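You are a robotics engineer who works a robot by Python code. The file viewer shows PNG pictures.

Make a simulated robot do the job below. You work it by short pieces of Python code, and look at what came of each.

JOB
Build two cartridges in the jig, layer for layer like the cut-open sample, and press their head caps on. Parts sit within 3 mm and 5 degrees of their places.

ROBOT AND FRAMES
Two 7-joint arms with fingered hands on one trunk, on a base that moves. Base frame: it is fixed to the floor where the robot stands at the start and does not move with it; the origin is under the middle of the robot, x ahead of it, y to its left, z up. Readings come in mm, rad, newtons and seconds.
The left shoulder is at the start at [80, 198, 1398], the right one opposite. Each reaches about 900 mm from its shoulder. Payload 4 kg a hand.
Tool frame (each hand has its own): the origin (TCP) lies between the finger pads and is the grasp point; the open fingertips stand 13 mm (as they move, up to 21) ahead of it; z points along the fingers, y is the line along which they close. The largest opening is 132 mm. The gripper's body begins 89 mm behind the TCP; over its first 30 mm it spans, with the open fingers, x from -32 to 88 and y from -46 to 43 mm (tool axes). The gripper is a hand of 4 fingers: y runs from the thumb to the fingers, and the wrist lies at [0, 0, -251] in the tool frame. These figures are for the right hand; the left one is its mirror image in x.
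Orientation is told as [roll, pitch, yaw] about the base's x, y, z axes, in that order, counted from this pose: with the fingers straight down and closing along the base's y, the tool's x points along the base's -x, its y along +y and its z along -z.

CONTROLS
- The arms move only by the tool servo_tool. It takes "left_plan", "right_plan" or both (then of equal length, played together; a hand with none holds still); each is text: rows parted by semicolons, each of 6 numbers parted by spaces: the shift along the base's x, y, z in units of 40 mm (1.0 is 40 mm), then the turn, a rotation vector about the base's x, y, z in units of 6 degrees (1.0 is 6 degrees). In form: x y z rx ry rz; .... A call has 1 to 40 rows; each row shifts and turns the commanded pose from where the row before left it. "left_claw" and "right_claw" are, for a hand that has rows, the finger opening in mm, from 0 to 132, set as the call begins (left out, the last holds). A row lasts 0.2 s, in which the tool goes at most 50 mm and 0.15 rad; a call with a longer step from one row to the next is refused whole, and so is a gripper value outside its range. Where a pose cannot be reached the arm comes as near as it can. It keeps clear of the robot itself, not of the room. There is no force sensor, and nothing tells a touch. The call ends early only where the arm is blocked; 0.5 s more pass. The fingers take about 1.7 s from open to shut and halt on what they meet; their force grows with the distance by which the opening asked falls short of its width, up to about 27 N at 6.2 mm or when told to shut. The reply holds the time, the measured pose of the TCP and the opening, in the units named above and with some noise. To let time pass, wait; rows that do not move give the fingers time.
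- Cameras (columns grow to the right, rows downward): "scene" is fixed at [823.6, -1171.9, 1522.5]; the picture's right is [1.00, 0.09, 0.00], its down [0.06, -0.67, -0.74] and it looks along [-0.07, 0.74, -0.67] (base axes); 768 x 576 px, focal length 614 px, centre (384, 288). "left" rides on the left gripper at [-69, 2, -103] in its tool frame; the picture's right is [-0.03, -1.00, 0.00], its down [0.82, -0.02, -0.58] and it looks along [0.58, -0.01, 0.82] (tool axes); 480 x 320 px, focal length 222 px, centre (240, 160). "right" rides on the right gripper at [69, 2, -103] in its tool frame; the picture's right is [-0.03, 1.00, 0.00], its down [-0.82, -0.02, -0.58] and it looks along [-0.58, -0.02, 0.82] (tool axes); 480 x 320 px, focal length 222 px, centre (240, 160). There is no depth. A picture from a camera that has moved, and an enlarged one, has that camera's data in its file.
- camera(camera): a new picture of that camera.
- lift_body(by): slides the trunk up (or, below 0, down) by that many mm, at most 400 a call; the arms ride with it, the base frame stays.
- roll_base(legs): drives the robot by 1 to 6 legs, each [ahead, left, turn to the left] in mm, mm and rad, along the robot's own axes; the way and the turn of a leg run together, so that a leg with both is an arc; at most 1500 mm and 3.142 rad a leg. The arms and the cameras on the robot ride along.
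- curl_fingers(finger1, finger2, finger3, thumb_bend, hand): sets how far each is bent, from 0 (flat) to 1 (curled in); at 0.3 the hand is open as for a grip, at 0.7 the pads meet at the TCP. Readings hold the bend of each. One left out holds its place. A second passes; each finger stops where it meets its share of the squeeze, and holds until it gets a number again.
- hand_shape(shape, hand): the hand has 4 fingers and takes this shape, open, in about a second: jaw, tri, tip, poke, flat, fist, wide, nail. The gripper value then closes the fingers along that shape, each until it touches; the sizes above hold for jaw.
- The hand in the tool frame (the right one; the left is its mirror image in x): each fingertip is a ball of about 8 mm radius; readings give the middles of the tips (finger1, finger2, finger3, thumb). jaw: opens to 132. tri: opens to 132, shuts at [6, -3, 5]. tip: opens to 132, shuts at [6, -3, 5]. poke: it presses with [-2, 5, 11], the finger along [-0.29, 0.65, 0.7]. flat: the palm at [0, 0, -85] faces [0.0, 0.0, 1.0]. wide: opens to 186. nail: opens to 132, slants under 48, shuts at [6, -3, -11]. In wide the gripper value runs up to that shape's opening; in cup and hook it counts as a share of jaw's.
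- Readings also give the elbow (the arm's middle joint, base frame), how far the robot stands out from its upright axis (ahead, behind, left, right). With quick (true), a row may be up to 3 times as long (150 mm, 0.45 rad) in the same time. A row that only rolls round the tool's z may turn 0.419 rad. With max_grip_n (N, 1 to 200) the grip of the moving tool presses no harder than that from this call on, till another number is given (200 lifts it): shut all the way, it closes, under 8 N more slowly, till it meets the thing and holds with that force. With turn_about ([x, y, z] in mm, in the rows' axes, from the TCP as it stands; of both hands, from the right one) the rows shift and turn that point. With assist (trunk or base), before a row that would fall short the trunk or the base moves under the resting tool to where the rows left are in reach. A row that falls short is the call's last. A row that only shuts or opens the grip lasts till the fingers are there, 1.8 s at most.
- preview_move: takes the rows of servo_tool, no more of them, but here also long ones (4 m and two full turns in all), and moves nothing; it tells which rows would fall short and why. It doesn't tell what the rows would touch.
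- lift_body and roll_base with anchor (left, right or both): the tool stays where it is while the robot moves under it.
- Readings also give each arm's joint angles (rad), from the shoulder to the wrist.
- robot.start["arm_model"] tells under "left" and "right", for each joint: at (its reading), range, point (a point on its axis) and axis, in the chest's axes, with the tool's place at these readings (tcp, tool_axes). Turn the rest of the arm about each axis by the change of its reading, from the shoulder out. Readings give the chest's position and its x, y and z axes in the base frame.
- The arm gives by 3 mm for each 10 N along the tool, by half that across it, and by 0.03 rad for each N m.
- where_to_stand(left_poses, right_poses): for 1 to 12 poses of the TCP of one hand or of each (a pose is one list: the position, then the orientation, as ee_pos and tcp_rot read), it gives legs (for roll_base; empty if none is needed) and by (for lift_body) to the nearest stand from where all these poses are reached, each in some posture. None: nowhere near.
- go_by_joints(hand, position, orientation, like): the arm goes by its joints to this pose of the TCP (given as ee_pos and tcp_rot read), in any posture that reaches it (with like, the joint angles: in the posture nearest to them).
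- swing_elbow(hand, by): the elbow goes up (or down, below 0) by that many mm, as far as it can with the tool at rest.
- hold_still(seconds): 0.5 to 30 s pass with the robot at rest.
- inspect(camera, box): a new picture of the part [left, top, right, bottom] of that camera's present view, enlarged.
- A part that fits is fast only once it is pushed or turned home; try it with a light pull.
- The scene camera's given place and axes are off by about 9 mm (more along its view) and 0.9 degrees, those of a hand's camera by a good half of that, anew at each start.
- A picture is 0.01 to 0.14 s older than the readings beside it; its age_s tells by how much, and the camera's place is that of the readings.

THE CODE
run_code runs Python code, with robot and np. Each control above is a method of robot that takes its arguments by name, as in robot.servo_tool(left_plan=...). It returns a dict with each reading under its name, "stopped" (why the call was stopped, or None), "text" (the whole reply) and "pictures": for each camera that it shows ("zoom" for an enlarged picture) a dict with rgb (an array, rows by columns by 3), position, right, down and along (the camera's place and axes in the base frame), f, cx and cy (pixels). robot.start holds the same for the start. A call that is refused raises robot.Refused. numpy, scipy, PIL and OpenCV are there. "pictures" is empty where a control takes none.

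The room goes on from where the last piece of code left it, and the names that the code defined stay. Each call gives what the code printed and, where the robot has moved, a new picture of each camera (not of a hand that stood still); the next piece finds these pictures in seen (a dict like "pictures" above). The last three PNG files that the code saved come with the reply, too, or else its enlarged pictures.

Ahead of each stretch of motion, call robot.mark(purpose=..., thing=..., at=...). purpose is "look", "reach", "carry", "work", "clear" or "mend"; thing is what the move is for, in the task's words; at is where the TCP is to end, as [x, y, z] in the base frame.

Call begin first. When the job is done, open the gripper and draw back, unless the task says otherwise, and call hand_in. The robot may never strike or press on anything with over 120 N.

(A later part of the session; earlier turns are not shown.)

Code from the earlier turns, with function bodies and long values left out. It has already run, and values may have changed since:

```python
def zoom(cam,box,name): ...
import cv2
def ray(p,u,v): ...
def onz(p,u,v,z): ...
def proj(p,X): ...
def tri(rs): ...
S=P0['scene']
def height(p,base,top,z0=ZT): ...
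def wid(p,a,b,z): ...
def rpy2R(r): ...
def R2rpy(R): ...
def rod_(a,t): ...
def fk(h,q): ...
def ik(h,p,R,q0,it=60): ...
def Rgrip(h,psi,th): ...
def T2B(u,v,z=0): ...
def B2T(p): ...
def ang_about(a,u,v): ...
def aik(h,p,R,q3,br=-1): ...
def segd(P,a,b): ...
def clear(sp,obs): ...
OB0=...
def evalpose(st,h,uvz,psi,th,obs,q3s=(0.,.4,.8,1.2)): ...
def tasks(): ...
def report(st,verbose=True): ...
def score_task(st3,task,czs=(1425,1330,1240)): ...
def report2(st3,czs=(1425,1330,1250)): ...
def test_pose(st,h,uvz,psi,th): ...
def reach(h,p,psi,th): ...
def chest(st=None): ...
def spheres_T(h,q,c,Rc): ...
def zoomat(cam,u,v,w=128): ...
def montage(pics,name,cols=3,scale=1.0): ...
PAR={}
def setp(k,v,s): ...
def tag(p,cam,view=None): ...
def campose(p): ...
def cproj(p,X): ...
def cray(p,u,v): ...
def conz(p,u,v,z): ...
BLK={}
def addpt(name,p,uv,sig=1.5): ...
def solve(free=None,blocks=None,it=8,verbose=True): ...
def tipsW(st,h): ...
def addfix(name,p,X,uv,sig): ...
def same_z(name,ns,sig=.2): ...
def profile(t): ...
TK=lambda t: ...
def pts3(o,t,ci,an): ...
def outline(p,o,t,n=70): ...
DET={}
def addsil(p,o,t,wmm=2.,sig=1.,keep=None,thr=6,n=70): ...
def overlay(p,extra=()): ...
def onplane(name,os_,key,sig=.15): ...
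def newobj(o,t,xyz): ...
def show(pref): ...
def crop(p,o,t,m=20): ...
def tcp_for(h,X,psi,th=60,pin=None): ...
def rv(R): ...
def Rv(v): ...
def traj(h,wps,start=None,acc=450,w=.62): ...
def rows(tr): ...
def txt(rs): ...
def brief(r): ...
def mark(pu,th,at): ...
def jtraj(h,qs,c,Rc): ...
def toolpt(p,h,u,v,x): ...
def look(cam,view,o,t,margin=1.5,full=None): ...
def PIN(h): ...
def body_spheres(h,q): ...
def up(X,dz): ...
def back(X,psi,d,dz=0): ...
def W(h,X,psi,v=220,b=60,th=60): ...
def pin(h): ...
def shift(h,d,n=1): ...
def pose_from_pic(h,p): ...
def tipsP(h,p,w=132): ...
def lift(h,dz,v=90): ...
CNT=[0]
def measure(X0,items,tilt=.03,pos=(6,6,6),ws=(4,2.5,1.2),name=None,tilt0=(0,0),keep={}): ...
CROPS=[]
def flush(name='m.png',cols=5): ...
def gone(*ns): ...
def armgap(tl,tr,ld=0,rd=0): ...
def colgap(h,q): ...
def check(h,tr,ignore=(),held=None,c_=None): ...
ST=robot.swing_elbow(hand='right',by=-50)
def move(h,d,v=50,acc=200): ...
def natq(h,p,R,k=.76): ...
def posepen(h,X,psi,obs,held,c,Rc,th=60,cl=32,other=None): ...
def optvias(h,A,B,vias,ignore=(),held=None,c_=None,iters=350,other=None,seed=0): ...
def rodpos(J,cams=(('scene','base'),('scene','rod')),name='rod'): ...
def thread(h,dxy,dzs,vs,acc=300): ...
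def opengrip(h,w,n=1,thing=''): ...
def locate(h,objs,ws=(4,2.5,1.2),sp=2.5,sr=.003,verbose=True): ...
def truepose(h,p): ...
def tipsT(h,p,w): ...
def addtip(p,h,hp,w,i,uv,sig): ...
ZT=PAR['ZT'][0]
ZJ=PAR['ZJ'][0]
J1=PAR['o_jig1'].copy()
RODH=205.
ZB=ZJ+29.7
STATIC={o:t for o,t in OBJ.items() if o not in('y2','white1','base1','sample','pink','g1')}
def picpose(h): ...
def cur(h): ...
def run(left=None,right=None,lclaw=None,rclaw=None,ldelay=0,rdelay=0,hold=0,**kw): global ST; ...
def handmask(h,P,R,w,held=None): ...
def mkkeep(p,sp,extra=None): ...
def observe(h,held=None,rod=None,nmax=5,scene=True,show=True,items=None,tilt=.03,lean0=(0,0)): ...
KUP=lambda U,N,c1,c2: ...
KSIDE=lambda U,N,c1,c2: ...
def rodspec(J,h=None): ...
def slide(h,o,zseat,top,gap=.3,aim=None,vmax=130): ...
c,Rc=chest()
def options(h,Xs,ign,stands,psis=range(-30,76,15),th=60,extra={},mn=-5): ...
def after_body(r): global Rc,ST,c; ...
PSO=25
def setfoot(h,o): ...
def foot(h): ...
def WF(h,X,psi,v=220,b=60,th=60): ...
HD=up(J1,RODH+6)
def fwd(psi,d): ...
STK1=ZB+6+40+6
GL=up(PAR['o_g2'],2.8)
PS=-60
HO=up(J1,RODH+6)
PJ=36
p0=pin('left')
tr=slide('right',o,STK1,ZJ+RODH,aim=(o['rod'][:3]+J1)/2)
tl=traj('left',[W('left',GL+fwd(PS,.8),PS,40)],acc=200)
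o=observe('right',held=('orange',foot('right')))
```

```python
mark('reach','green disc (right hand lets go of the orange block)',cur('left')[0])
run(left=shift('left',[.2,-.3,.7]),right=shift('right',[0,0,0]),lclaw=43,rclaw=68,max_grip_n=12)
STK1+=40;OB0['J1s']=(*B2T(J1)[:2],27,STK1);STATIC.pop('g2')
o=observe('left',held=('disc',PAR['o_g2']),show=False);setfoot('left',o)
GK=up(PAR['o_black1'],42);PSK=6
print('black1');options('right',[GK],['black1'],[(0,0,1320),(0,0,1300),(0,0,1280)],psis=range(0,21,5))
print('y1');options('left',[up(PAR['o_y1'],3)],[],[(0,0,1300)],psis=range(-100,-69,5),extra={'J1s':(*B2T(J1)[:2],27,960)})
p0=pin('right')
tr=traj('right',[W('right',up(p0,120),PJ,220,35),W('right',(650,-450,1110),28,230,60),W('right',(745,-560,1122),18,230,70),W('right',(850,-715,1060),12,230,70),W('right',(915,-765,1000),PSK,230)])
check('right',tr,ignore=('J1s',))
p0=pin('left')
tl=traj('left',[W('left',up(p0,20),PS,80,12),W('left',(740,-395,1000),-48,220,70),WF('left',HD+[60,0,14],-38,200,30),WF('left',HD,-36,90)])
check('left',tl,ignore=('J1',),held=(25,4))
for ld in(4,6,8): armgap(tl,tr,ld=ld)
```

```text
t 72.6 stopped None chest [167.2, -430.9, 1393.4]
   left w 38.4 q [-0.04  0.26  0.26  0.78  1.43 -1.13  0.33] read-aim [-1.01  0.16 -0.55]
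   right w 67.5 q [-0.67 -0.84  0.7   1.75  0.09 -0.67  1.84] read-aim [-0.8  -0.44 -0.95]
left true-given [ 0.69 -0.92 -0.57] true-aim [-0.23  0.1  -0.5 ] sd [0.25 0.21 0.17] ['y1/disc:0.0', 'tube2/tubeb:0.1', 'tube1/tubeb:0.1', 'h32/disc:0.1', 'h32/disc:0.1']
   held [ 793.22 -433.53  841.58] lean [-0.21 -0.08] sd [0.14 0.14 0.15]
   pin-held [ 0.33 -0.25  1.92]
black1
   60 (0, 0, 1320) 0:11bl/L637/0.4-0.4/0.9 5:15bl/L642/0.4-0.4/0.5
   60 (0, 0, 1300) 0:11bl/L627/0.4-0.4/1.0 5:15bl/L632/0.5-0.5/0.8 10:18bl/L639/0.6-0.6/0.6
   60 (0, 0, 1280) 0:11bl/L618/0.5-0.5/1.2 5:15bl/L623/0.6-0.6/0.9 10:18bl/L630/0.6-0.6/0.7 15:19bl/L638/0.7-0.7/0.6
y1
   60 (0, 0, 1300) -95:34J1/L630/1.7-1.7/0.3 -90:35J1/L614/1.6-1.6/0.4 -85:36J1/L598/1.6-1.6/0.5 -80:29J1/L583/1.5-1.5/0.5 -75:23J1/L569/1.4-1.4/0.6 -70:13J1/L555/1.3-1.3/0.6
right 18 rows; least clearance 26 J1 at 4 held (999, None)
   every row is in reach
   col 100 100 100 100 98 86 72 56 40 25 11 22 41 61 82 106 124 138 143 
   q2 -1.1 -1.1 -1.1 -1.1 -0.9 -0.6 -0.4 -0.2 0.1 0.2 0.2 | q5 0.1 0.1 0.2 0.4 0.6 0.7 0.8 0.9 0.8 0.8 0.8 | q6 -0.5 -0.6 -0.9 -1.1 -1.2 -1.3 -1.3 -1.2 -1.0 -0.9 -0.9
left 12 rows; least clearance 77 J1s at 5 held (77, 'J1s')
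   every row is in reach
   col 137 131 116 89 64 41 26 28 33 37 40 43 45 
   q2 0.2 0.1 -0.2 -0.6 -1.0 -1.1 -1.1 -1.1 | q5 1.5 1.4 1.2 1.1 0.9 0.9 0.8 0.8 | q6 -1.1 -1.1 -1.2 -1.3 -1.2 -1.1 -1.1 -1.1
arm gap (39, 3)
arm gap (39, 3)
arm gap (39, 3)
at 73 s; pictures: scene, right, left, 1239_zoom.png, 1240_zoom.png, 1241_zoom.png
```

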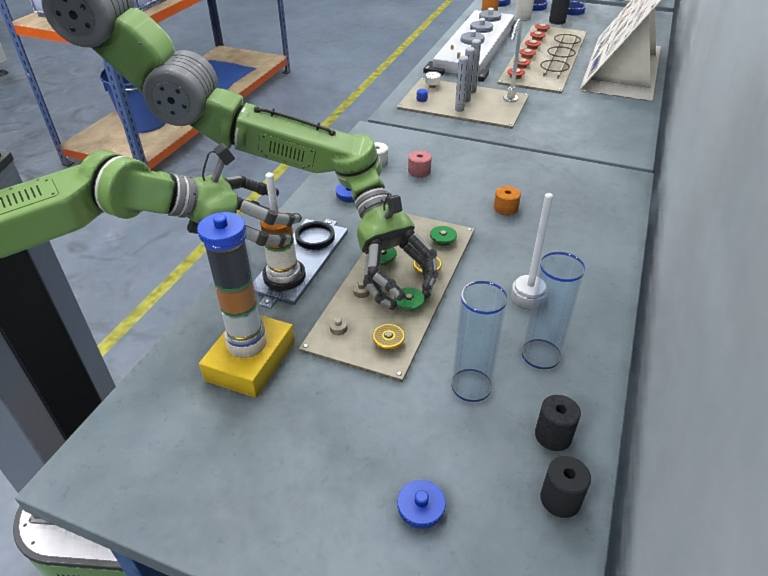

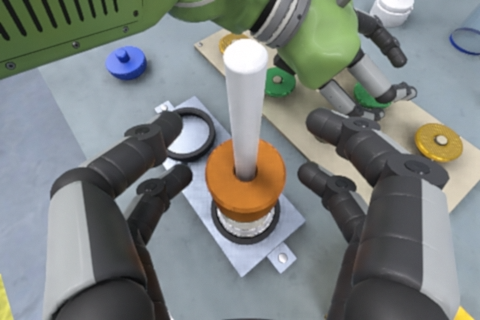

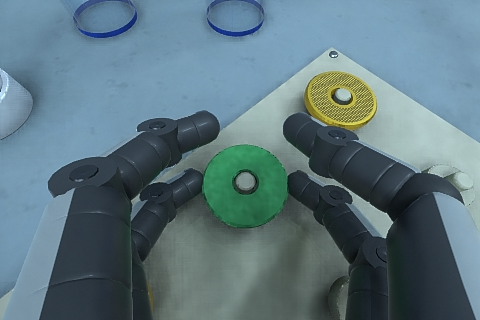

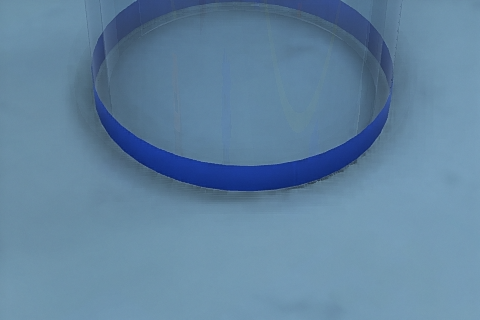

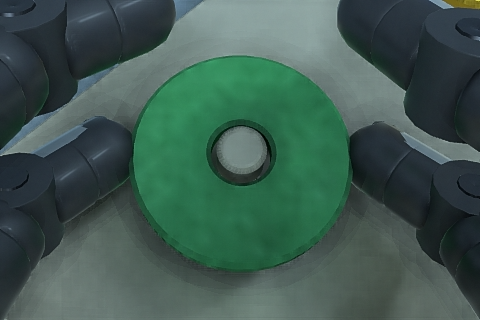

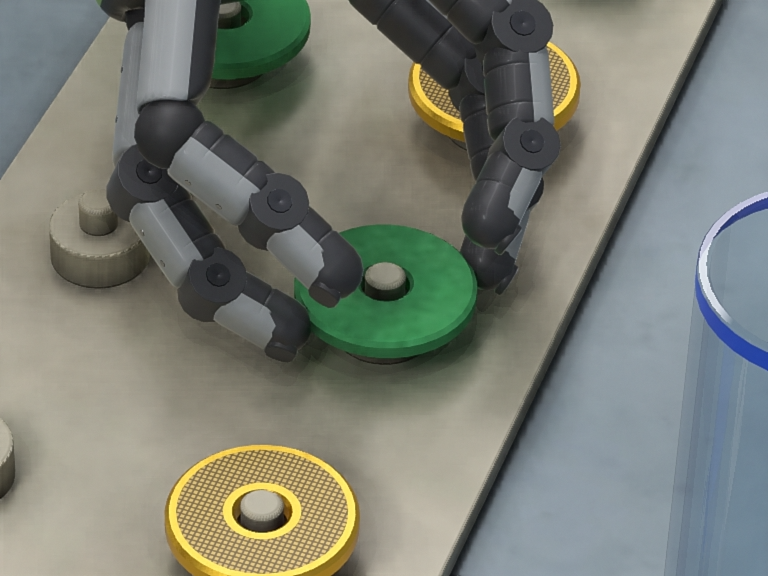

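```python
mark('carry','green disc to the rod (left hand); right hand reaches for the black block',tl[-1][0])
run(left=tl,right=tr,ldelay=7)
o=observe('left',held=('disc',foot('left')),rod=rodspec(J1));print('held - rod tip',o['held'][:3]-up(o['rod'],RODH));flush()
```

```text
t 77.0 stopped None chest [167.0, -432.7, 1395.2]
   left w 43.5 q [-0.16 -1.05  0.84  2.06  0.81 -1.07  1.27] read-aim [-2.58 -0.82  0.44]
   right w 67.6 q [ 0.35  0.17  0.64  0.89  0.8  -0.92  1.16] read-aim [ 0.42 -1.37 -0.26]
left true-given [ 2.28 -0.42 -1.34] true-aim [-0.59 -1.01 -0.03] sd [0.26 0.28 0.24] ['y1/disc:0.1', 'base2/base:0.1', 'tube1/tubeb:0.0', 'tube2/tubeb:0.1', 'cap1/cap:0.1', 'h33/disc:0.1', 'h33/disc:0.1', 'r33/rod:0.1', 'r33/base:-']
   held [ 573.32 -383.07 1042.59] lean [-0.08 -0.19] sd [0.17 0.22 0.16]
   rod [ 573.73 -381.99  831.83] lean [ 0. -0.] sd [0.35 0.96 0.1 ]
   pin-held [0.51 0.07 2.13]
held - rod tip [-0.41 -1.08  5.76]
at 77 s; pictures: scene, right, left, m.png
```

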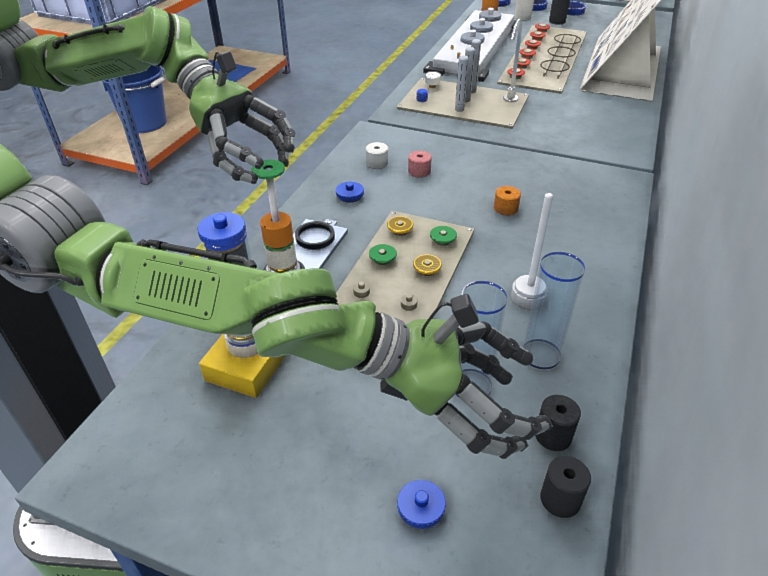

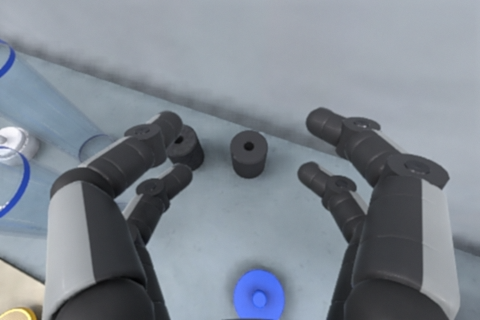

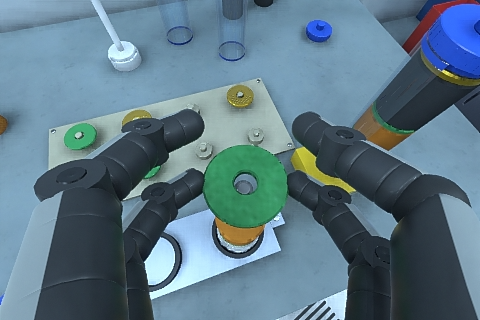

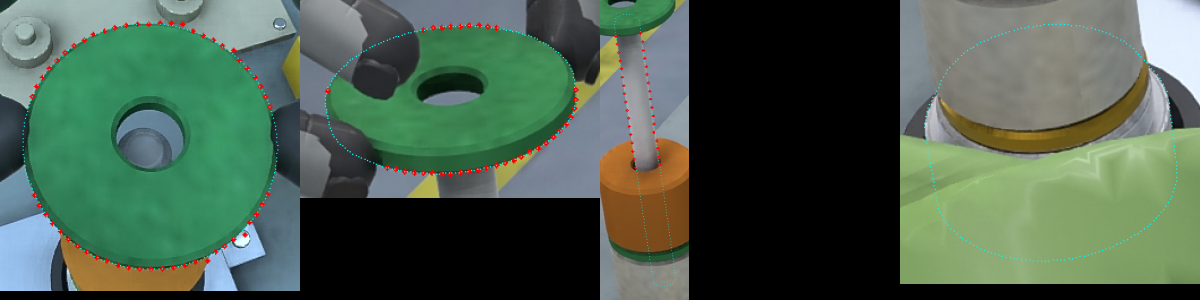

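```python
setfoot('left',o)
tl=slide('left',o,STK1,ZJ+RODH,gap=.8)
mark('carry','green disc, down the rod',tl[-1][0]);run(left=tl)
o=observe('left',held=('disc',foot('left')));e=o['held'][:3]-[*J1[:2],STK1];print('held - seat',e)
if abs(e[2])<3 and np.linalg.norm(e[:2])<2.5: opengrip('left',68,thing='green disc')
CROPS.append(cv2.resize(zoomat('scene',282,220)['rgb'],(400,300)));flush()
STK1+=6;OB0['J1s']=(*B2T(J1)[:2],27,STK1)
GL=up(PAR['o_y1'],2.6);PS=-86;DZ=105
p0=pin('left')
tl=traj('left',[W('left',up(p0,105),-36,220,35),W('left',(665,-380,1072),-45,220,60),W('left',(745,-450,1030),-72,220,60),W('left',back(GL,PS,20,DZ+40),PS,200)])
check('left',tl,ignore=('J1s',));armgap(tl,[cur('right')])
for h,t in(('right',cur('right')),('left',tl[-1])):
    q=natq(h,Rc.T@(t[0]-chest()[0]),Rc.T@t[1]);print(h,[clear(spheres_T(h,q,chest()[0]-[0,0,DZ*s],Rc),OB0) for s in np.linspace(0,1,3)])
```

```text
t 79.3 stopped None chest [167.6, -431.9, 1390.7]
   left w 43.3 q [-0.15 -0.94  0.66  1.9   0.87 -0.85  1.02] read-aim [0.06 0.08 0.56]
left true-given [ 0.22 -0.61 -0.87] true-aim [0.29 0.42 0.08] sd [0.21 0.3  0.16] ['g4/disc:0.1', 'y3/disc:0.1', 'y1/disc:0.1', 'y4/disc:0.1', 'jig1/ring:0.1', 'h34/disc:0.2', 'h34/disc:0.1']
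   held [ 574.23 -381.7   954.05] lean [-0.83 -0.64] sd [0.16 0.19 0.22]
   pin-held [0.32 0.19 2.49]
held - seat [0.19 0.17 0.53]
t 80.6 stopped None chest [167.5, -432.0, 1390.7]
   left w 67.2 q [-0.15 -0.94  0.66  1.9   0.87 -0.85  1.02] read-aim [-0.24 -0.26  0.53]
left 13 rows; least clearance 28 J1 at 0 held (999, None)
   every row is in reach
   col 44 44 44 44 36 25 20 26 48 75 101 128 142 148 
   q2 -1.1 -1.1 -1.1 -0.7 -0.3 0.0 0.3 0.3 | q5 0.9 0.8 0.9 1.2 1.4 1.5 1.6 1.6 | q6 -0.8 -0.9 -1.2 -1.4 -1.6 -1.7 -1.7 -1.7
arm gap (186, 13)
right [(np.float64(73.74022028229916), 'sample'), (np.float64(69.79737116916783), 'sample'), (np.float64(58.89328237881594), 'black1')]
left [(np.float64(75.56379503922179), 'tube1'), (np.float64(58.54128247457399), 'J1'), (np.float64(50.68812773000316), 'J1s')]
at 81 s; pictures: scene, left, m.png
```

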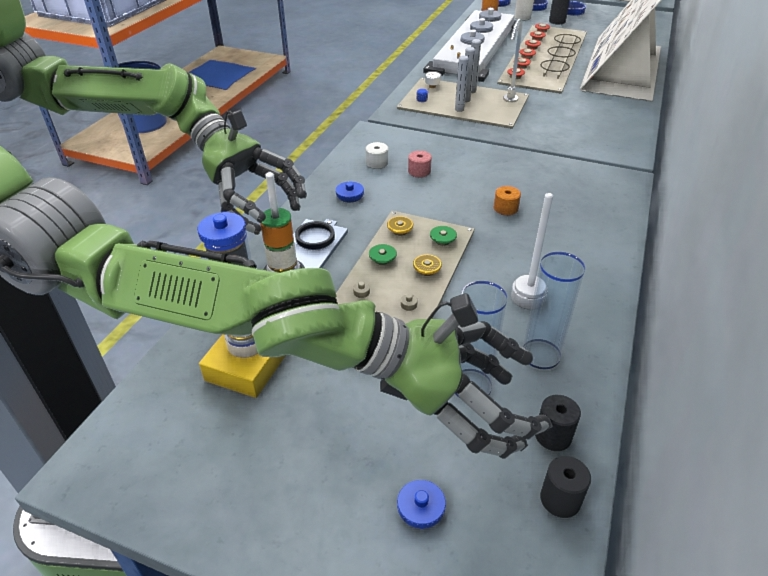

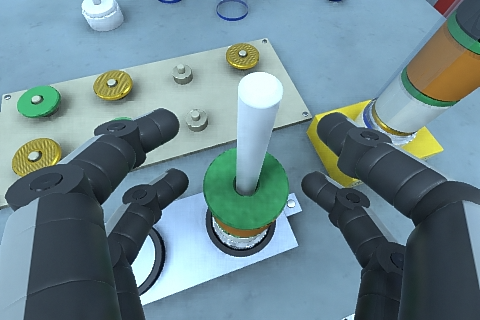

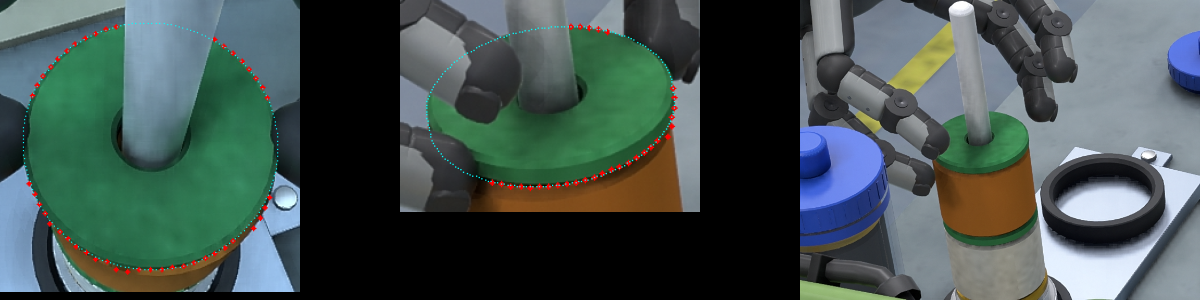

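```python
mark('reach','gold mesh disc',tl[-1][0]);run(left=tl)
mark('reach','black block (right hand), gold mesh disc (left hand)',cur('right')[0]-[0,0,DZ])
after_body(robot.lift_body(by=-DZ))
observe('right',show=False);observe('left',show=False);print(pin('right'),pin('left'))
PSK=9
tr=traj('right',[W('right',back(GK,PSK,14,12),PSK,130,15),W('right',GK+fwd(PSK,.7),PSK,45)],acc=300)
tl=traj('left',[W('left',back(GL,PS,2,14),PS,80,8),W('left',GL+fwd(PS,.8),PS,35)],acc=250)
check('right',tr,ignore=('black1',));check('left',tl)
```

```text
t 84.1 stopped None chest [169.9, -432.2, 1396.7]
   left w 67.8 q [-0.12  0.31  0.5   0.82  1.57 -1.74  0.68] read-aim [0.03 0.25 0.12]
robot [165.8, -428.5, 0.015] chest [ 168.8 -433.9 1292.5] None
right true-given [ 0.15 -0.13 -0.35] true-aim [0. 0. 0.] sd [0.26 0.37 0.44] ['black1/black:-', 'tube2/tubeb:0.1', 'black2/black:0.1']
left true-given [ 0.02 -0.48  0.48] true-aim [0. 0. 0.] sd [0.23 0.25 0.26] ['y1/disc:0.1', 'tube1/tubeb:0.1', 'black2/black:0.1']
[ 915.86 -765.33  895.07] [ 765.62 -501.53  884.28]
right 7 rows; least clearance 18 black2 at 7 held (999, None)
   every row is in reach
   col 143 147 160 177 200 215 224 230 
   q2 0.2 0.3 0.5 0.7 0.8 | q5 0.8 0.8 0.9 1.0 1.0 | q6 -0.9 -0.9 -0.7 -0.6 -0.6
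left 6 rows; least clearance 26 J1s at 6 held (999, None)
   every row is in reach
   col 147 147 149 152 154 156 157 
   q2 0.3 0.3 0.4 0.4 0.4 | q5 1.6 1.5 1.5 1.5 1.5 | q6 -1.7 -1.7 -1.6 -1.6 -1.6
at 86 s; pictures: scene, right, left, 1284_zoom.png, 1285_zoom.png, 1286_zoom.png
```

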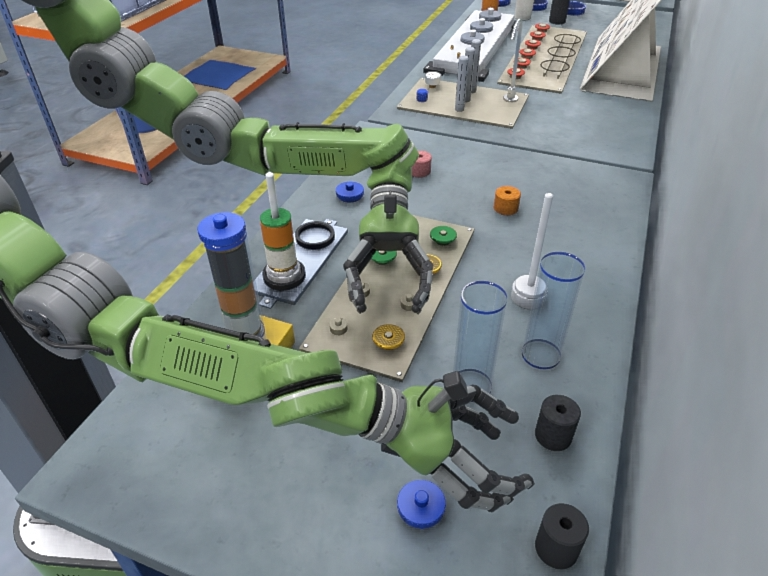

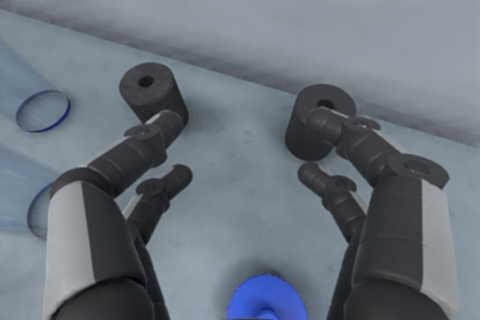

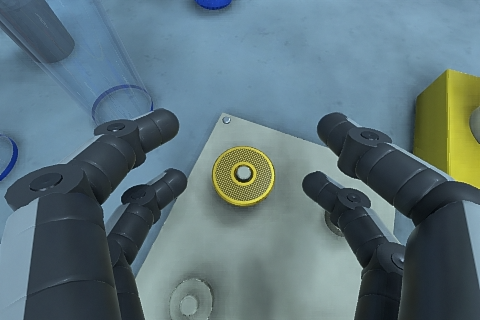

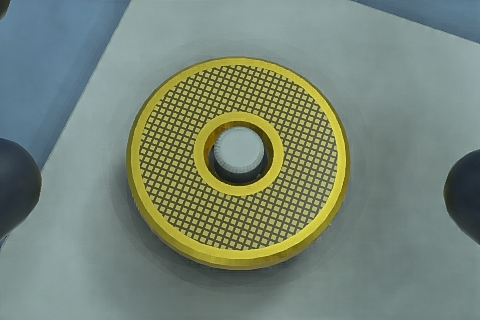

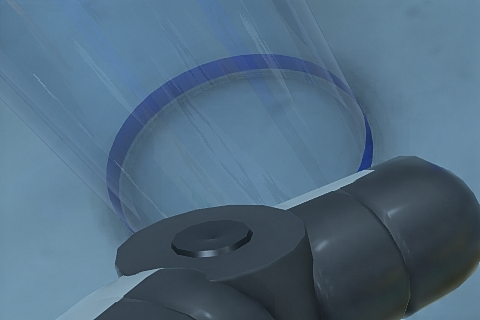

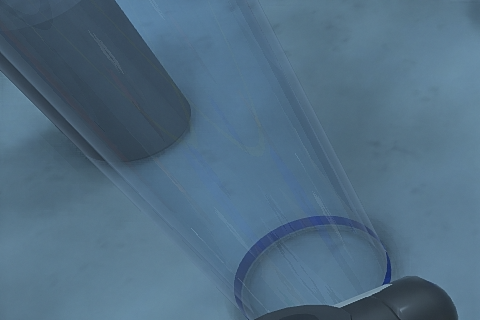

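```python
X=conz(S,566,523,ZT+59.5);print(X)
PAR['o_black1'][:2]=X[:2];STATIC.pop('black1')
o=observe('right',held=('black',[X[0],X[1],ZT]),tilt=.002)
print('moved by',o['held'][:2]-GK[:2]);PAR['o_black1'][:2]=o['held'][:2]
def survey(names=None):
    Sf=tag(dict(S),'scene')
    for n,t in STATIC.items():
        if names and n not in names: continue
        t={'tube':'tubet'}.get(t,t);old=PAR['o_'+n].copy();CNT[0]+=1;m='s%d'%CNT[0];setp('o_'+m,old,[5,5,.01]);p=look('scene',None,m,t,full=Sf)
        for w in(3,1.5):
            k=addsil(p,m,t,w)
            if k in BLK: solve(free={'o_'+m},blocks=[k],it=3)
        print(n,(PAR['o_'+m]-old)[:2].round(1),len(DET[k][1]),end='; ');BLK.pop(k,None)
survey();flush()
```

```text
[ 987.23 -824.54  881.24]
right true-given [ 0.24 -0.08 -0.38] true-aim [0. 0. 0.] sd [0.25 0.31 0.36] ['tube2/tubeb:0.1', 'black2/black:0.1', 'h37/black:0.1', 'h37/black:0.1']
   held [ 987.45 -825.06  821.79] lean [-0.02 -0.01] sd [0.12 0.18 0.33]
   pin-held [-71.5   59.77  73.25]
moved by [-12.4  -62.95]
y1 [-0.1  0. ] 69; g3 [0.  0.1] 39; y3 [-0. -0.] 42; y4 [0.5 2.2] 16; g4 [-0. -0.] 70; white2 [2.4 2.4] 29; orange2 [ 0.  -0.1] 70; black2 [0. 0.] 70; cap1 [0. 0.] 70; cap2 [-0.  0.] 70; base2 [ 0.1 -0. ] 63; tube1 [ 0. -0.] 70; tube2 [-0. -0.] 70; jig1 [ 0.  -0.1] 53; jig2 [ 0. -0.] 69;
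at 86 s; pictures: m.png
```

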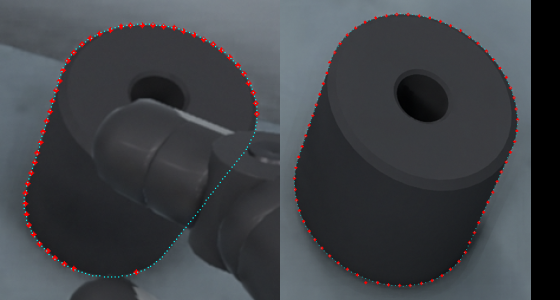

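```python
STATIC['black1']='black';OB0['black1']=(*B2T(PAR['o_black1'])[:2],26,882)
GK=up(PAR['o_black1'],42);PSK=0
options('right',[GK],['black1'],[(0,0,1292)],psis=range(-10,16,5))
tr=traj('right',[W('right',back(GK,PSK,38,28),PSK,150,20),W('right',back(GK,PSK,12,9),PSK,100,8),W('right',GK+fwd(PSK,.7),PSK,45)],acc=300)
check('right',tr,ignore=());check('right',tr,ignore=('black1',))
mark('reach','black block (right hand), gold mesh disc (left hand)',tr[-1][0]);run(left=tl,right=tr)
o=observe('right',held=('black',PAR['o_black1']),tilt=.002);observe('left',show=False);print('pin-black',pin('right')-up(o['held'],42),'pin-disc',pin('left')-GL);flush()
```

```text
60 (0, 0, 1292) -10:40ca/L621/0.5-0.5/1.4 -5:41ca/L624/0.5-0.5/1.1 0:44ca/L629/0.5-0.5/0.8 5:47ca/L636/0.6-0.6/0.6 10:52ca/L644/0.7-0.7/0.4
right 8 rows; least clearance 9 black1 at 8 held (999, None)
   every row is in reach
   col 143 146 153 163 179 195 209 218 224 
   q2 0.2 0.2 0.4 0.6 0.7 0.7 | q5 0.8 0.8 0.8 0.8 0.9 0.9 | q6 -0.9 -0.9 -0.8 -0.6 -0.5 -0.5
right 8 rows; least clearance 44 cap1 at 8 held (999, None)
   every row is in reach
   col 143 146 153 163 179 195 209 218 224 
   q2 0.2 0.2 0.4 0.6 0.7 0.7 | q5 0.8 0.8 0.8 0.8 0.9 0.9 | q6 -0.9 -0.9 -0.8 -0.6 -0.5 -0.5
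t 88.3 stopped None chest [169.3, -432.7, 1292.9]
   left w 67.8 q [-0.16  0.41  0.35  0.75  1.52 -1.62  0.54] read-aim [-0.33  0.24 -1.32]
   right w 67.6 q [ 0.37  0.7   0.22  0.5   0.83 -0.57  0.9 ] read-aim [-0.27 -0.44 -1.6 ]
right true-given [ 0.51 -0.04  0.39] true-aim [ 0.07  0.12 -1.14] sd [0.51 0.29 0.83] ['h53/black:0.0', 'h53/black:0.1']
   held [ 987.68 -824.55  820.86] lean [-0. -0.] sd [0.26 0.5  0.83]
   pin-held [ 0.56 -0.45 41.74]
left true-given [-0.46 -0.4   0.53] true-aim [-0.21 -0.43 -0.7 ] sd [0.19 0.21 0.23] ['y1/disc:0.1', 'tube1/tubeb:0.1']
pin-black [ 0.56 -0.45 -0.26] pin-disc [-0.19 -1.15 -0.68]
at 88 s; pictures: scene, right, left, m.png
```

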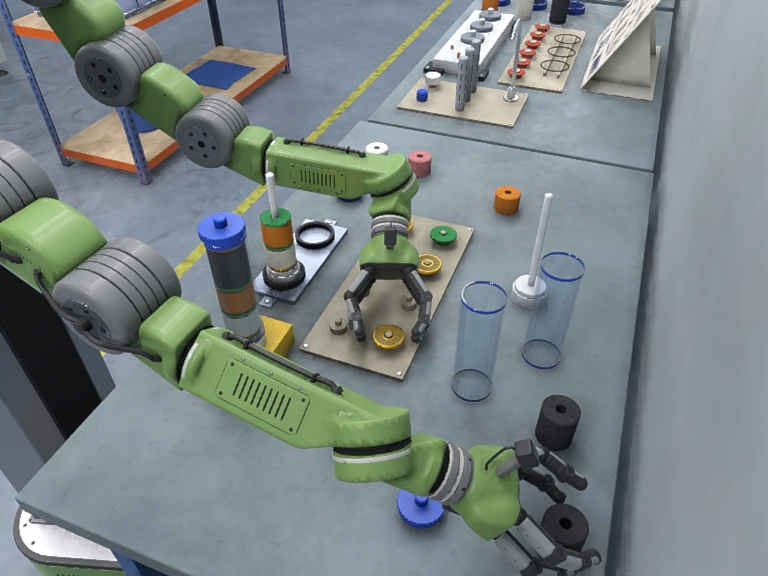

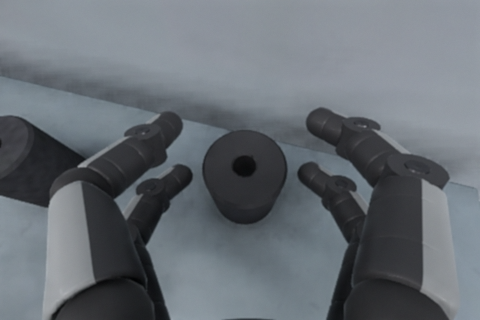

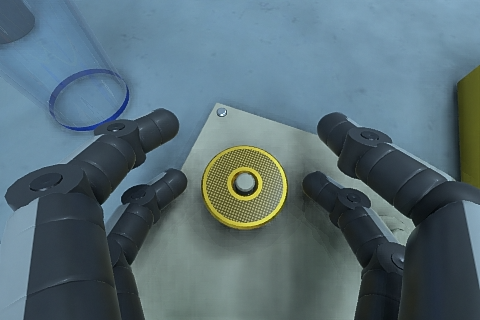

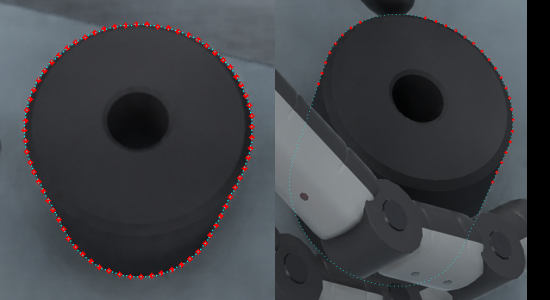

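```python
mark('reach','black block (right hand), gold mesh disc (left hand)',cur('right')[0])
run(left=shift('left',[.1,.3,.9]),right=shift('right',[0,.3,.3]),lclaw=43,rclaw=43,max_grip_n=14,hold=1)
gone('black1');STATIC.pop('black1');STATIC.pop('y1')
print(ST['left_fingertips'],ST['right_fingertips'])
mark('carry','black block (right hand), gold mesh disc (left hand)',cur('right')[0]+[0,0,110])
after_body(robot.lift_body(by=112))
o=observe('right',held=('black',pin('right')-[0,0,42]));setfoot('right',o)
o=observe('left',held=('disc',pin('left')-[0,0,2.8]));setfoot('left',o);flush()
WAITL=np.array([760,-345,1040.])
tl=traj('left',[W('left',WAITL,-52,220)])
tr=traj('right',[W('right',(860,-730,1080),12,230,80),W('right',(742,-545,1135),20,230,70),WF('right',HO+[40,-25,22],32,220,35),WF('right',HO,PJ,90)])
check('left',tl,held=(25,4));check('right',tr,held=(25,42),ignore=('J1',));armgap(tl,tr)
```

```text
t 90.0 stopped None chest [169.2, -432.6, 1292.9]
   left w 42.8 q [-0.16  0.41  0.35  0.75  1.52 -1.62  0.54] read-aim [-0.54  0.09  0.44]
   right w 44.7 q [ 0.37  0.69  0.23  0.51  0.83 -0.58  0.92] read-aim [-0.67 -0.04  0.49]
[[-17.9, 29.1, 4.5], [17.9, 32.1, 5.7], [17.5, -30.8, 5.5], [-18.2, -30.7, 5.5]] [[18.2, 28.9, 4.8], [-17.6, 30.8, 5.8], [-17.7, -32.6, 5.4], [18.3, -30.3, 4.9]]
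robot [165.8, -428.5, 0.015] chest [ 170.3 -434.2 1403. ] None
right true-given [-1.59  0.33 -0.55] true-aim [0. 0. 0.] sd [0.53 0.29 0.7 ] ['tube2/tubeb:0.0', 'h55/black:0.0', 'h55/black:0.1']
   held [ 988.72 -825.46  932.67] lean [-0.5   0.11] sd [0.35 0.54 0.74]
   pin-held [ 0.01 -0.13 42.77]
left true-given [-0.13  0.55  1.3 ] true-aim [0. 0. 0.] sd [0.25 0.43 0.25] ['black2/black:0.1', 'cap1/cap:0.1', 'h56/disc:0.1', 'h56/disc:0.1']
   held [ 766.7  -522.89  952.8 ] lean [-0.41  0.5 ] sd [0.16 0.24 0.22]
   pin-held [ 0.74 -0.82  3.04]
left 8 rows; least clearance 58 tube1 at 0 held (87, 'tube1')
   every row is in reach
   col 157 151 138 119 99 85 71 65 63 
   q2 0.4 0.3 -0.0 -0.2 -0.3 -0.3 | q5 1.5 1.5 1.4 1.4 1.4 1.4 | q6 -1.6 -1.6 -1.6 -1.6 -1.6 -1.6
right 18 rows; least clearance 65 sample at 13 held (56, 'tube1')
   every row is in reach
   col 222 213 188 161 133 111 86 64 44 24 13 28 43 60 76 88 95 99 102 
   q2 0.7 0.5 0.1 -0.2 -0.4 -0.6 -0.9 -1.1 -1.0 -1.1 -1.1 | q5 0.9 0.8 0.8 0.9 0.8 0.7 0.6 0.4 0.3 0.2 0.2 | q6 -0.5 -0.7 -1.0 -1.2 -1.3 -1.3 -1.2 -1.1 -1.1 -1.0 -1.0
arm gap (66, 13)
at 92 s; pictures: scene, right, left, m.png
```

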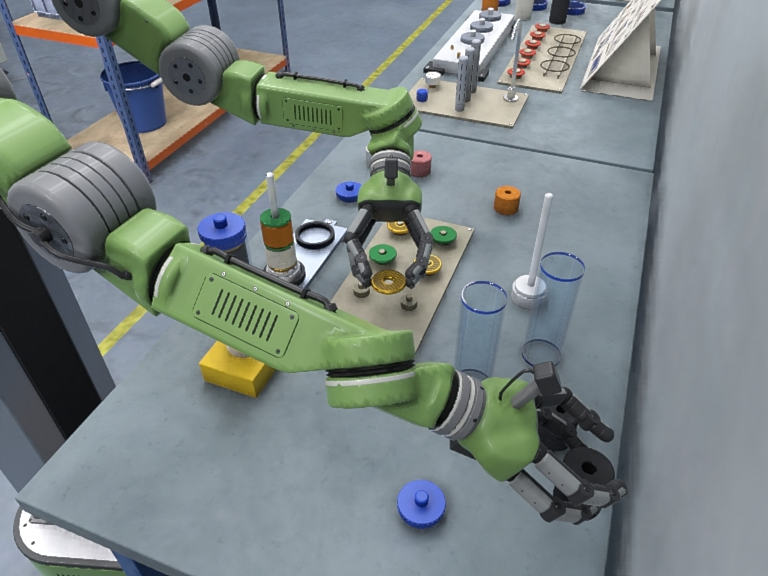

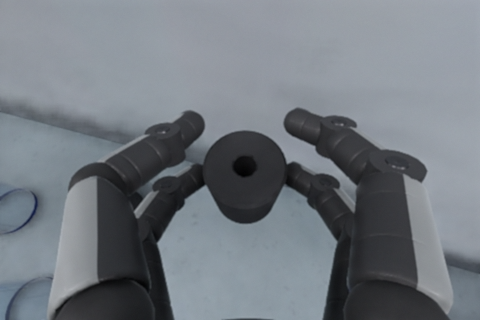

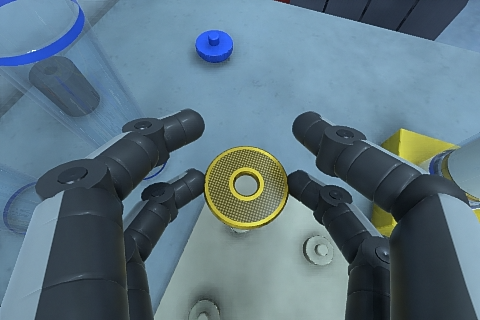

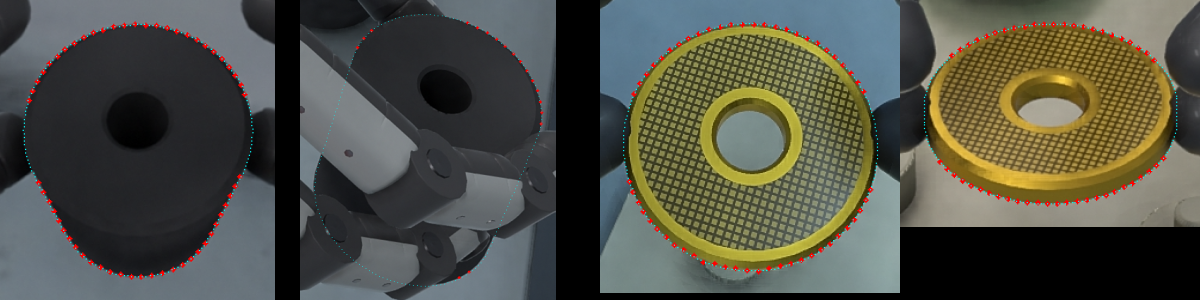

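```python
mark('carry','black block to the rod (right hand), gold mesh disc toward the jig (left hand)',tr[-1][0])
run(left=tl,right=tr)
o=observe('right',held=('black',foot('right')),rod=rodspec(J1));print('held - rod tip',o['held'][:3]-up(o['rod'],RODH));flush()
```

```text
t 96.8 stopped None chest [167.7, -432.0, 1401.9]
   left w 42.7 q [ 0.14 -0.2   0.78  1.33  1.36 -1.59  1.03] read-aim [-0.16  0.08  0.25]
   right w 44.1 q [-0.66 -1.    1.02  1.96  0.25 -1.1   1.91] read-aim [-1.91 -0.7   2.63]
right true-given [-0.09  0.03  1.03] true-aim [-1.45 -0.67  2.86] sd [0.33 0.21 0.19] ['y4/disc:0.1', 'tube2/tubeb:0.1', 'base2/base:0.1', 'white2/white:0.1', 'g4/disc:0.1', 'h57/black:0.0', 'h57/black:0.1', 'r57/rod:0.1', 'r57/base:0.1']
   held [ 572.53 -382.5  1045.12] lean [0.22 0.13] sd [0.18 0.33 0.23]
   rod [ 574.   -382.17  831.82] lean [0. 0.] sd [0.23 0.71 0.1 ]
   pin-held [ 0.27 -0.24 43.35]
held - rod tip [-1.47 -0.34  8.3 ]
at 97 s; pictures: scene, right, left, m.png
```

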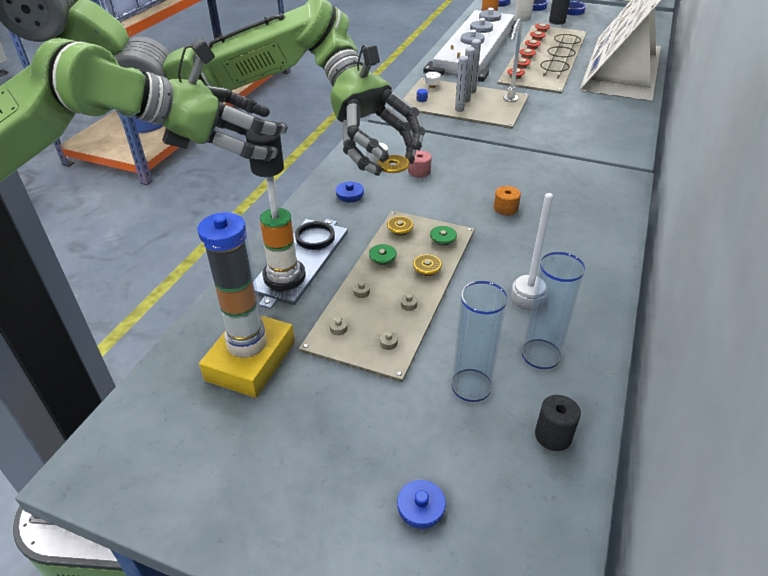

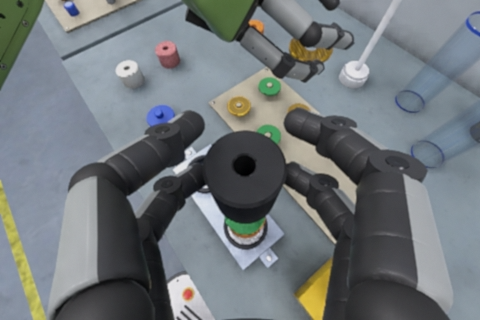

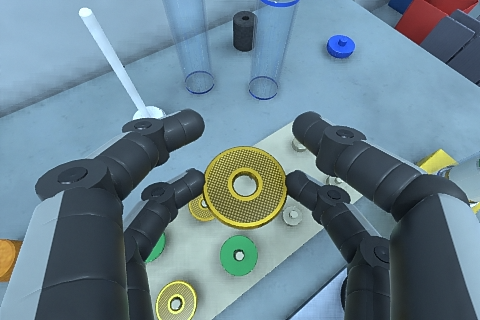

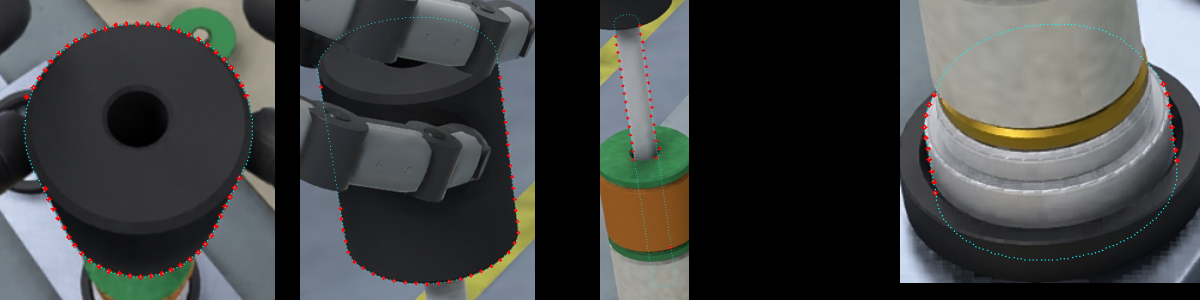

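```python
setfoot('right',o)
tr=slide('right',o,STK1,ZJ+RODH,aim=(o['rod'][:3]+J1)/2)
mark('carry','black block, down the rod',tr[-1][0]);run(right=tr)
o=observe('right',held=('black',foot('right')));e=o['held'][:3]-[*J1[:2],STK1];print('held - seat',e)
CROPS.append(cv2.resize(zoomat('scene',278,205)['rgb'],(400,300)));flush()
c,Rc=chest()
GT=up(PAR['o_tube1'],161.5)
options('right',[GT],['tube1'],[(0,0,1400)],psis=range(30,66,5))
for psi in(25,35,45):
    p,R=tcp_for('right',[*J1[:2],1205],psi);print(psi,natq('right',Rc.T@(p-c),Rc.T@R))
    check('right',traj('right',[(p,R,200,0)]),ignore=('J1','J1s'))
```

```text
t 99.6 stopped None chest [166.8, -431.6, 1401.7]
   right w 44.2 q [-0.66 -0.93  0.85  1.81  0.15 -0.81  1.84] read-aim [-0.31  1.6  -1.6 ]
right true-given [ 0.38 -0.12  0.58] true-aim [ 0.13  1.5  -1.26] sd [0.25 0.24 0.19] ['y3/disc:0.1', 'y4/disc:0.1', 'cap2/cap:0.2', 'g4/disc:0.1', 'tube2/tubeb:0.1', 'h58/black:0.2', 'h58/black:0.3']
   held [ 574.08 -381.    958.75] lean [0.5  0.45] sd [0.22 0.34 0.25]
   pin-held [ 0.37  0.27 43.15]
held - seat [ 0.04  0.87 -0.77]
   60 (0, 0, 1400) 30:26sa/L542/1.0-1.0/0.9 35:31sa/L552/1.1-1.1/0.8 40:38sa/L565/1.2-1.2/0.7 45:46sa/L578/1.3-1.3/0.7 50:56sa/L592/1.4-1.4/0.6 55:64tu/L607/1.5-1.5/0.5 60:60tu/L623/1.5-1.5/0.5 65:57tu/L640/1.6-1.6/0.3
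25 [-0.84 -1.05  1.44  1.9   0.08 -1.54  2.35]
right 8 rows; least clearance 67 sample at 0 held (999, None)
   every row is in reach
   col 100 101 103 106 109 111 114 115 115 
   q2 -1.0 -1.1 -1.0 -1.1 -1.0 -1.0 | q5 0.2 0.1 0.1 0.1 0.1 0.1 | q6 -0.7 -0.8 -1.1 -1.4 -1.5 -1.5
35 [-0.66 -1.12  1.45  1.93  0.36 -1.44  2.04]
right 8 rows; least clearance 67 sample at 0 held (999, None)
   every row is in reach
   col 100 100 100 101 101 101 102 102 102 
   q2 -1.0 -1.1 -1.0 -0.9 -1.1 -1.1 | q5 0.2 0.2 0.3 0.4 0.4 0.4 | q6 -0.7 -0.8 -1.1 -1.5 -1.4 -1.4
45 [-0.48 -1.08  1.45  1.91  0.7  -1.49  1.77]
right 8 rows; least clearance 67 sample at 0 held (999, None)
   every row is in reach
   col 100 99 98 95 92 89 86 84 83 
   q2 -1.0 -1.1 -1.0 -1.1 -1.1 -1.1 | q5 0.2 0.2 0.5 0.6 0.7 0.7 | q6 -0.7 -0.8 -1.1 -1.4 -1.5 -1.5
at 100 s; pictures: scene, right, m.png
```

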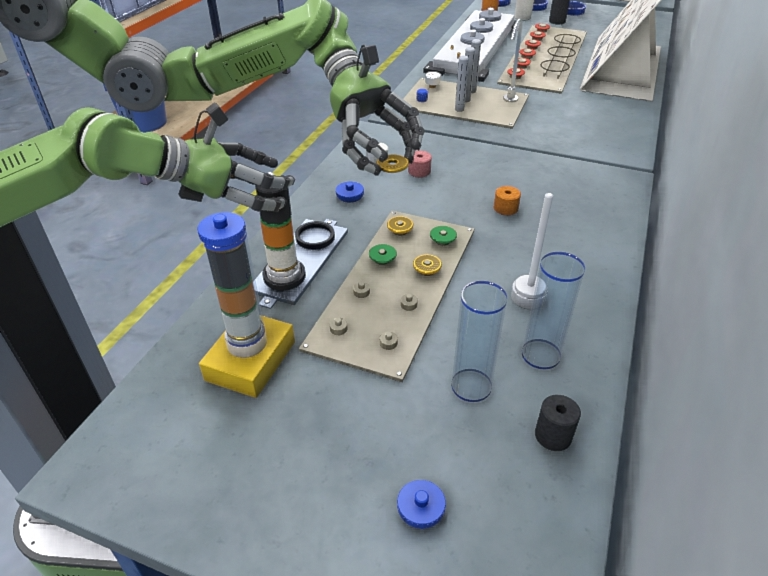

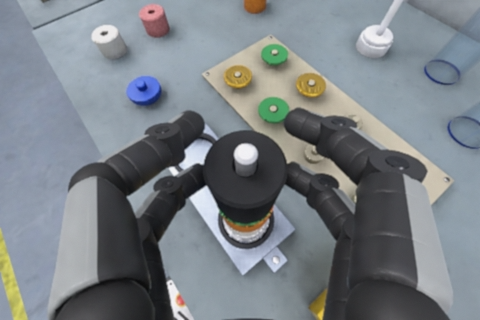

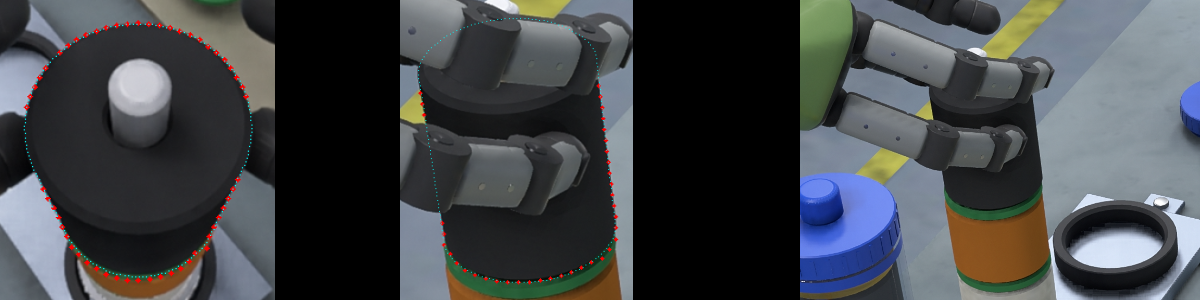

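```python
STK1=958.9+60;OB0['J1s']=(*B2T(J1)[:2],27,STK1)
PST=54
p0=pin('right')
tr=traj('right',[W('right',up(p0,70),PJ,200,30),W('right',(655,-450,1115),28,230,60),W('right',(755,-555,1125),28,230,70),W('right',back(GT,PST,28,75),PST,230,35),W('right',back(GT,PST,5,18),PST,130)])
tl=traj('left',[WF('left',HD+[70,5,12],-38,200,30),WF('left',HD,-36,90)])
check('right',tr);check('left',tl,ignore=('J1','J1s'));armgap(tl,tr,ld=6)
opengrip('right',76,thing='black block')
mark('reach','clear tube (right hand); gold mesh disc to the rod (left hand)',tr[-1][0]);run(left=tl,right=tr,ldelay=6)
o=observe('left',held=('disc',foot('left')),rod=rodspec(J1));print('held - rod tip',o['held'][:3]-up(o['rod'],RODH));flush()
observe('right',show=False);print('pin-tube',pin('right')-GT)
```

```text
right 15 rows; least clearance 5 tube1 at 15 held (999, None)
   every row is in reach
   col 100 100 100 97 83 67 48 28 11 44 84 125 167 181 185 187 
   q2 -1.0 -1.1 -1.1 -0.9 -0.6 -0.2 0.3 0.5 0.5 | q5 0.2 0.2 0.3 0.6 0.9 1.2 1.5 1.5 1.5 | q6 -0.7 -0.8 -1.0 -1.2 -1.4 -1.5 -1.6 -1.5 -1.5
left 9 rows; least clearance 103 sample at 9 held (999, None)
   every row is in reach
   col 65 57 34 11 23 31 35 38 42 44 
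   q2 -0.3 -0.4 -0.9 -1.0 -1.1 -1.1 | q5 1.4 1.3 1.0 0.9 0.8 0.8 | q6 -1.5 -1.5 -1.2 -1.1 -1.1 -1.0
arm gap (62, 5)
t 101.6 stopped None chest [167.2, -431.5, 1401.6]
   right w 74.6 q [-0.66 -0.93  0.85  1.81  0.15 -0.81  1.84] read-aim [-0.74 -1.01 -1.13]
t 105.8 stopped None chest [168.2, -431.7, 1401.2]
   left w 42.3 q [-0.16 -0.98  0.75  2.1   0.81 -1.11  1.29] read-aim [-1.09  0.14  1.73]
   right w 74.7 q [ 0.28  0.43  0.55  0.57  1.45 -1.48  0.61] read-aim [-0.16 -1.18 -1.75]
left true-given [ 0.79 -0.93 -0.5 ] true-aim [-0.42  0.07  1.56] sd [0.35 0.37 0.2 ] ['base2/base:0.1', 'tube1/tubeb:0.0', 'tube2/tubeb:0.1', 'cap1/cap:0.1', 'g4/disc:0.0', 'h59/disc:0.1', 'h59/disc:0.2', 'r59/rod:0.1', 'r59/base:-']
   held [ 573.57 -381.4  1044.37] lean [-0.58  0.18] sd [0.17 0.32 0.21]
   rod [ 574.13 -381.76  831.83] lean [0. 0.] sd [0.42 0.95 0.1 ]
   pin-held [ 1.1  -0.3   3.08]
held - rod tip [-0.56  0.36  7.55]
right true-given [-0.11  0.39 -0.47] true-aim [-0.3  -0.67 -1.79] sd [0.11 0.14 0.1 ] ['tube1/tubet:0.1', 'tube2/tubet:0.0', 'tube1/tubeb:0.3', 'g3/disc:0.1', 'tube2/tubeb:0.1']
pin-tube [-3.35 -4.66 16.21]
at 106 s; pictures: scene, right, left, m.png
```

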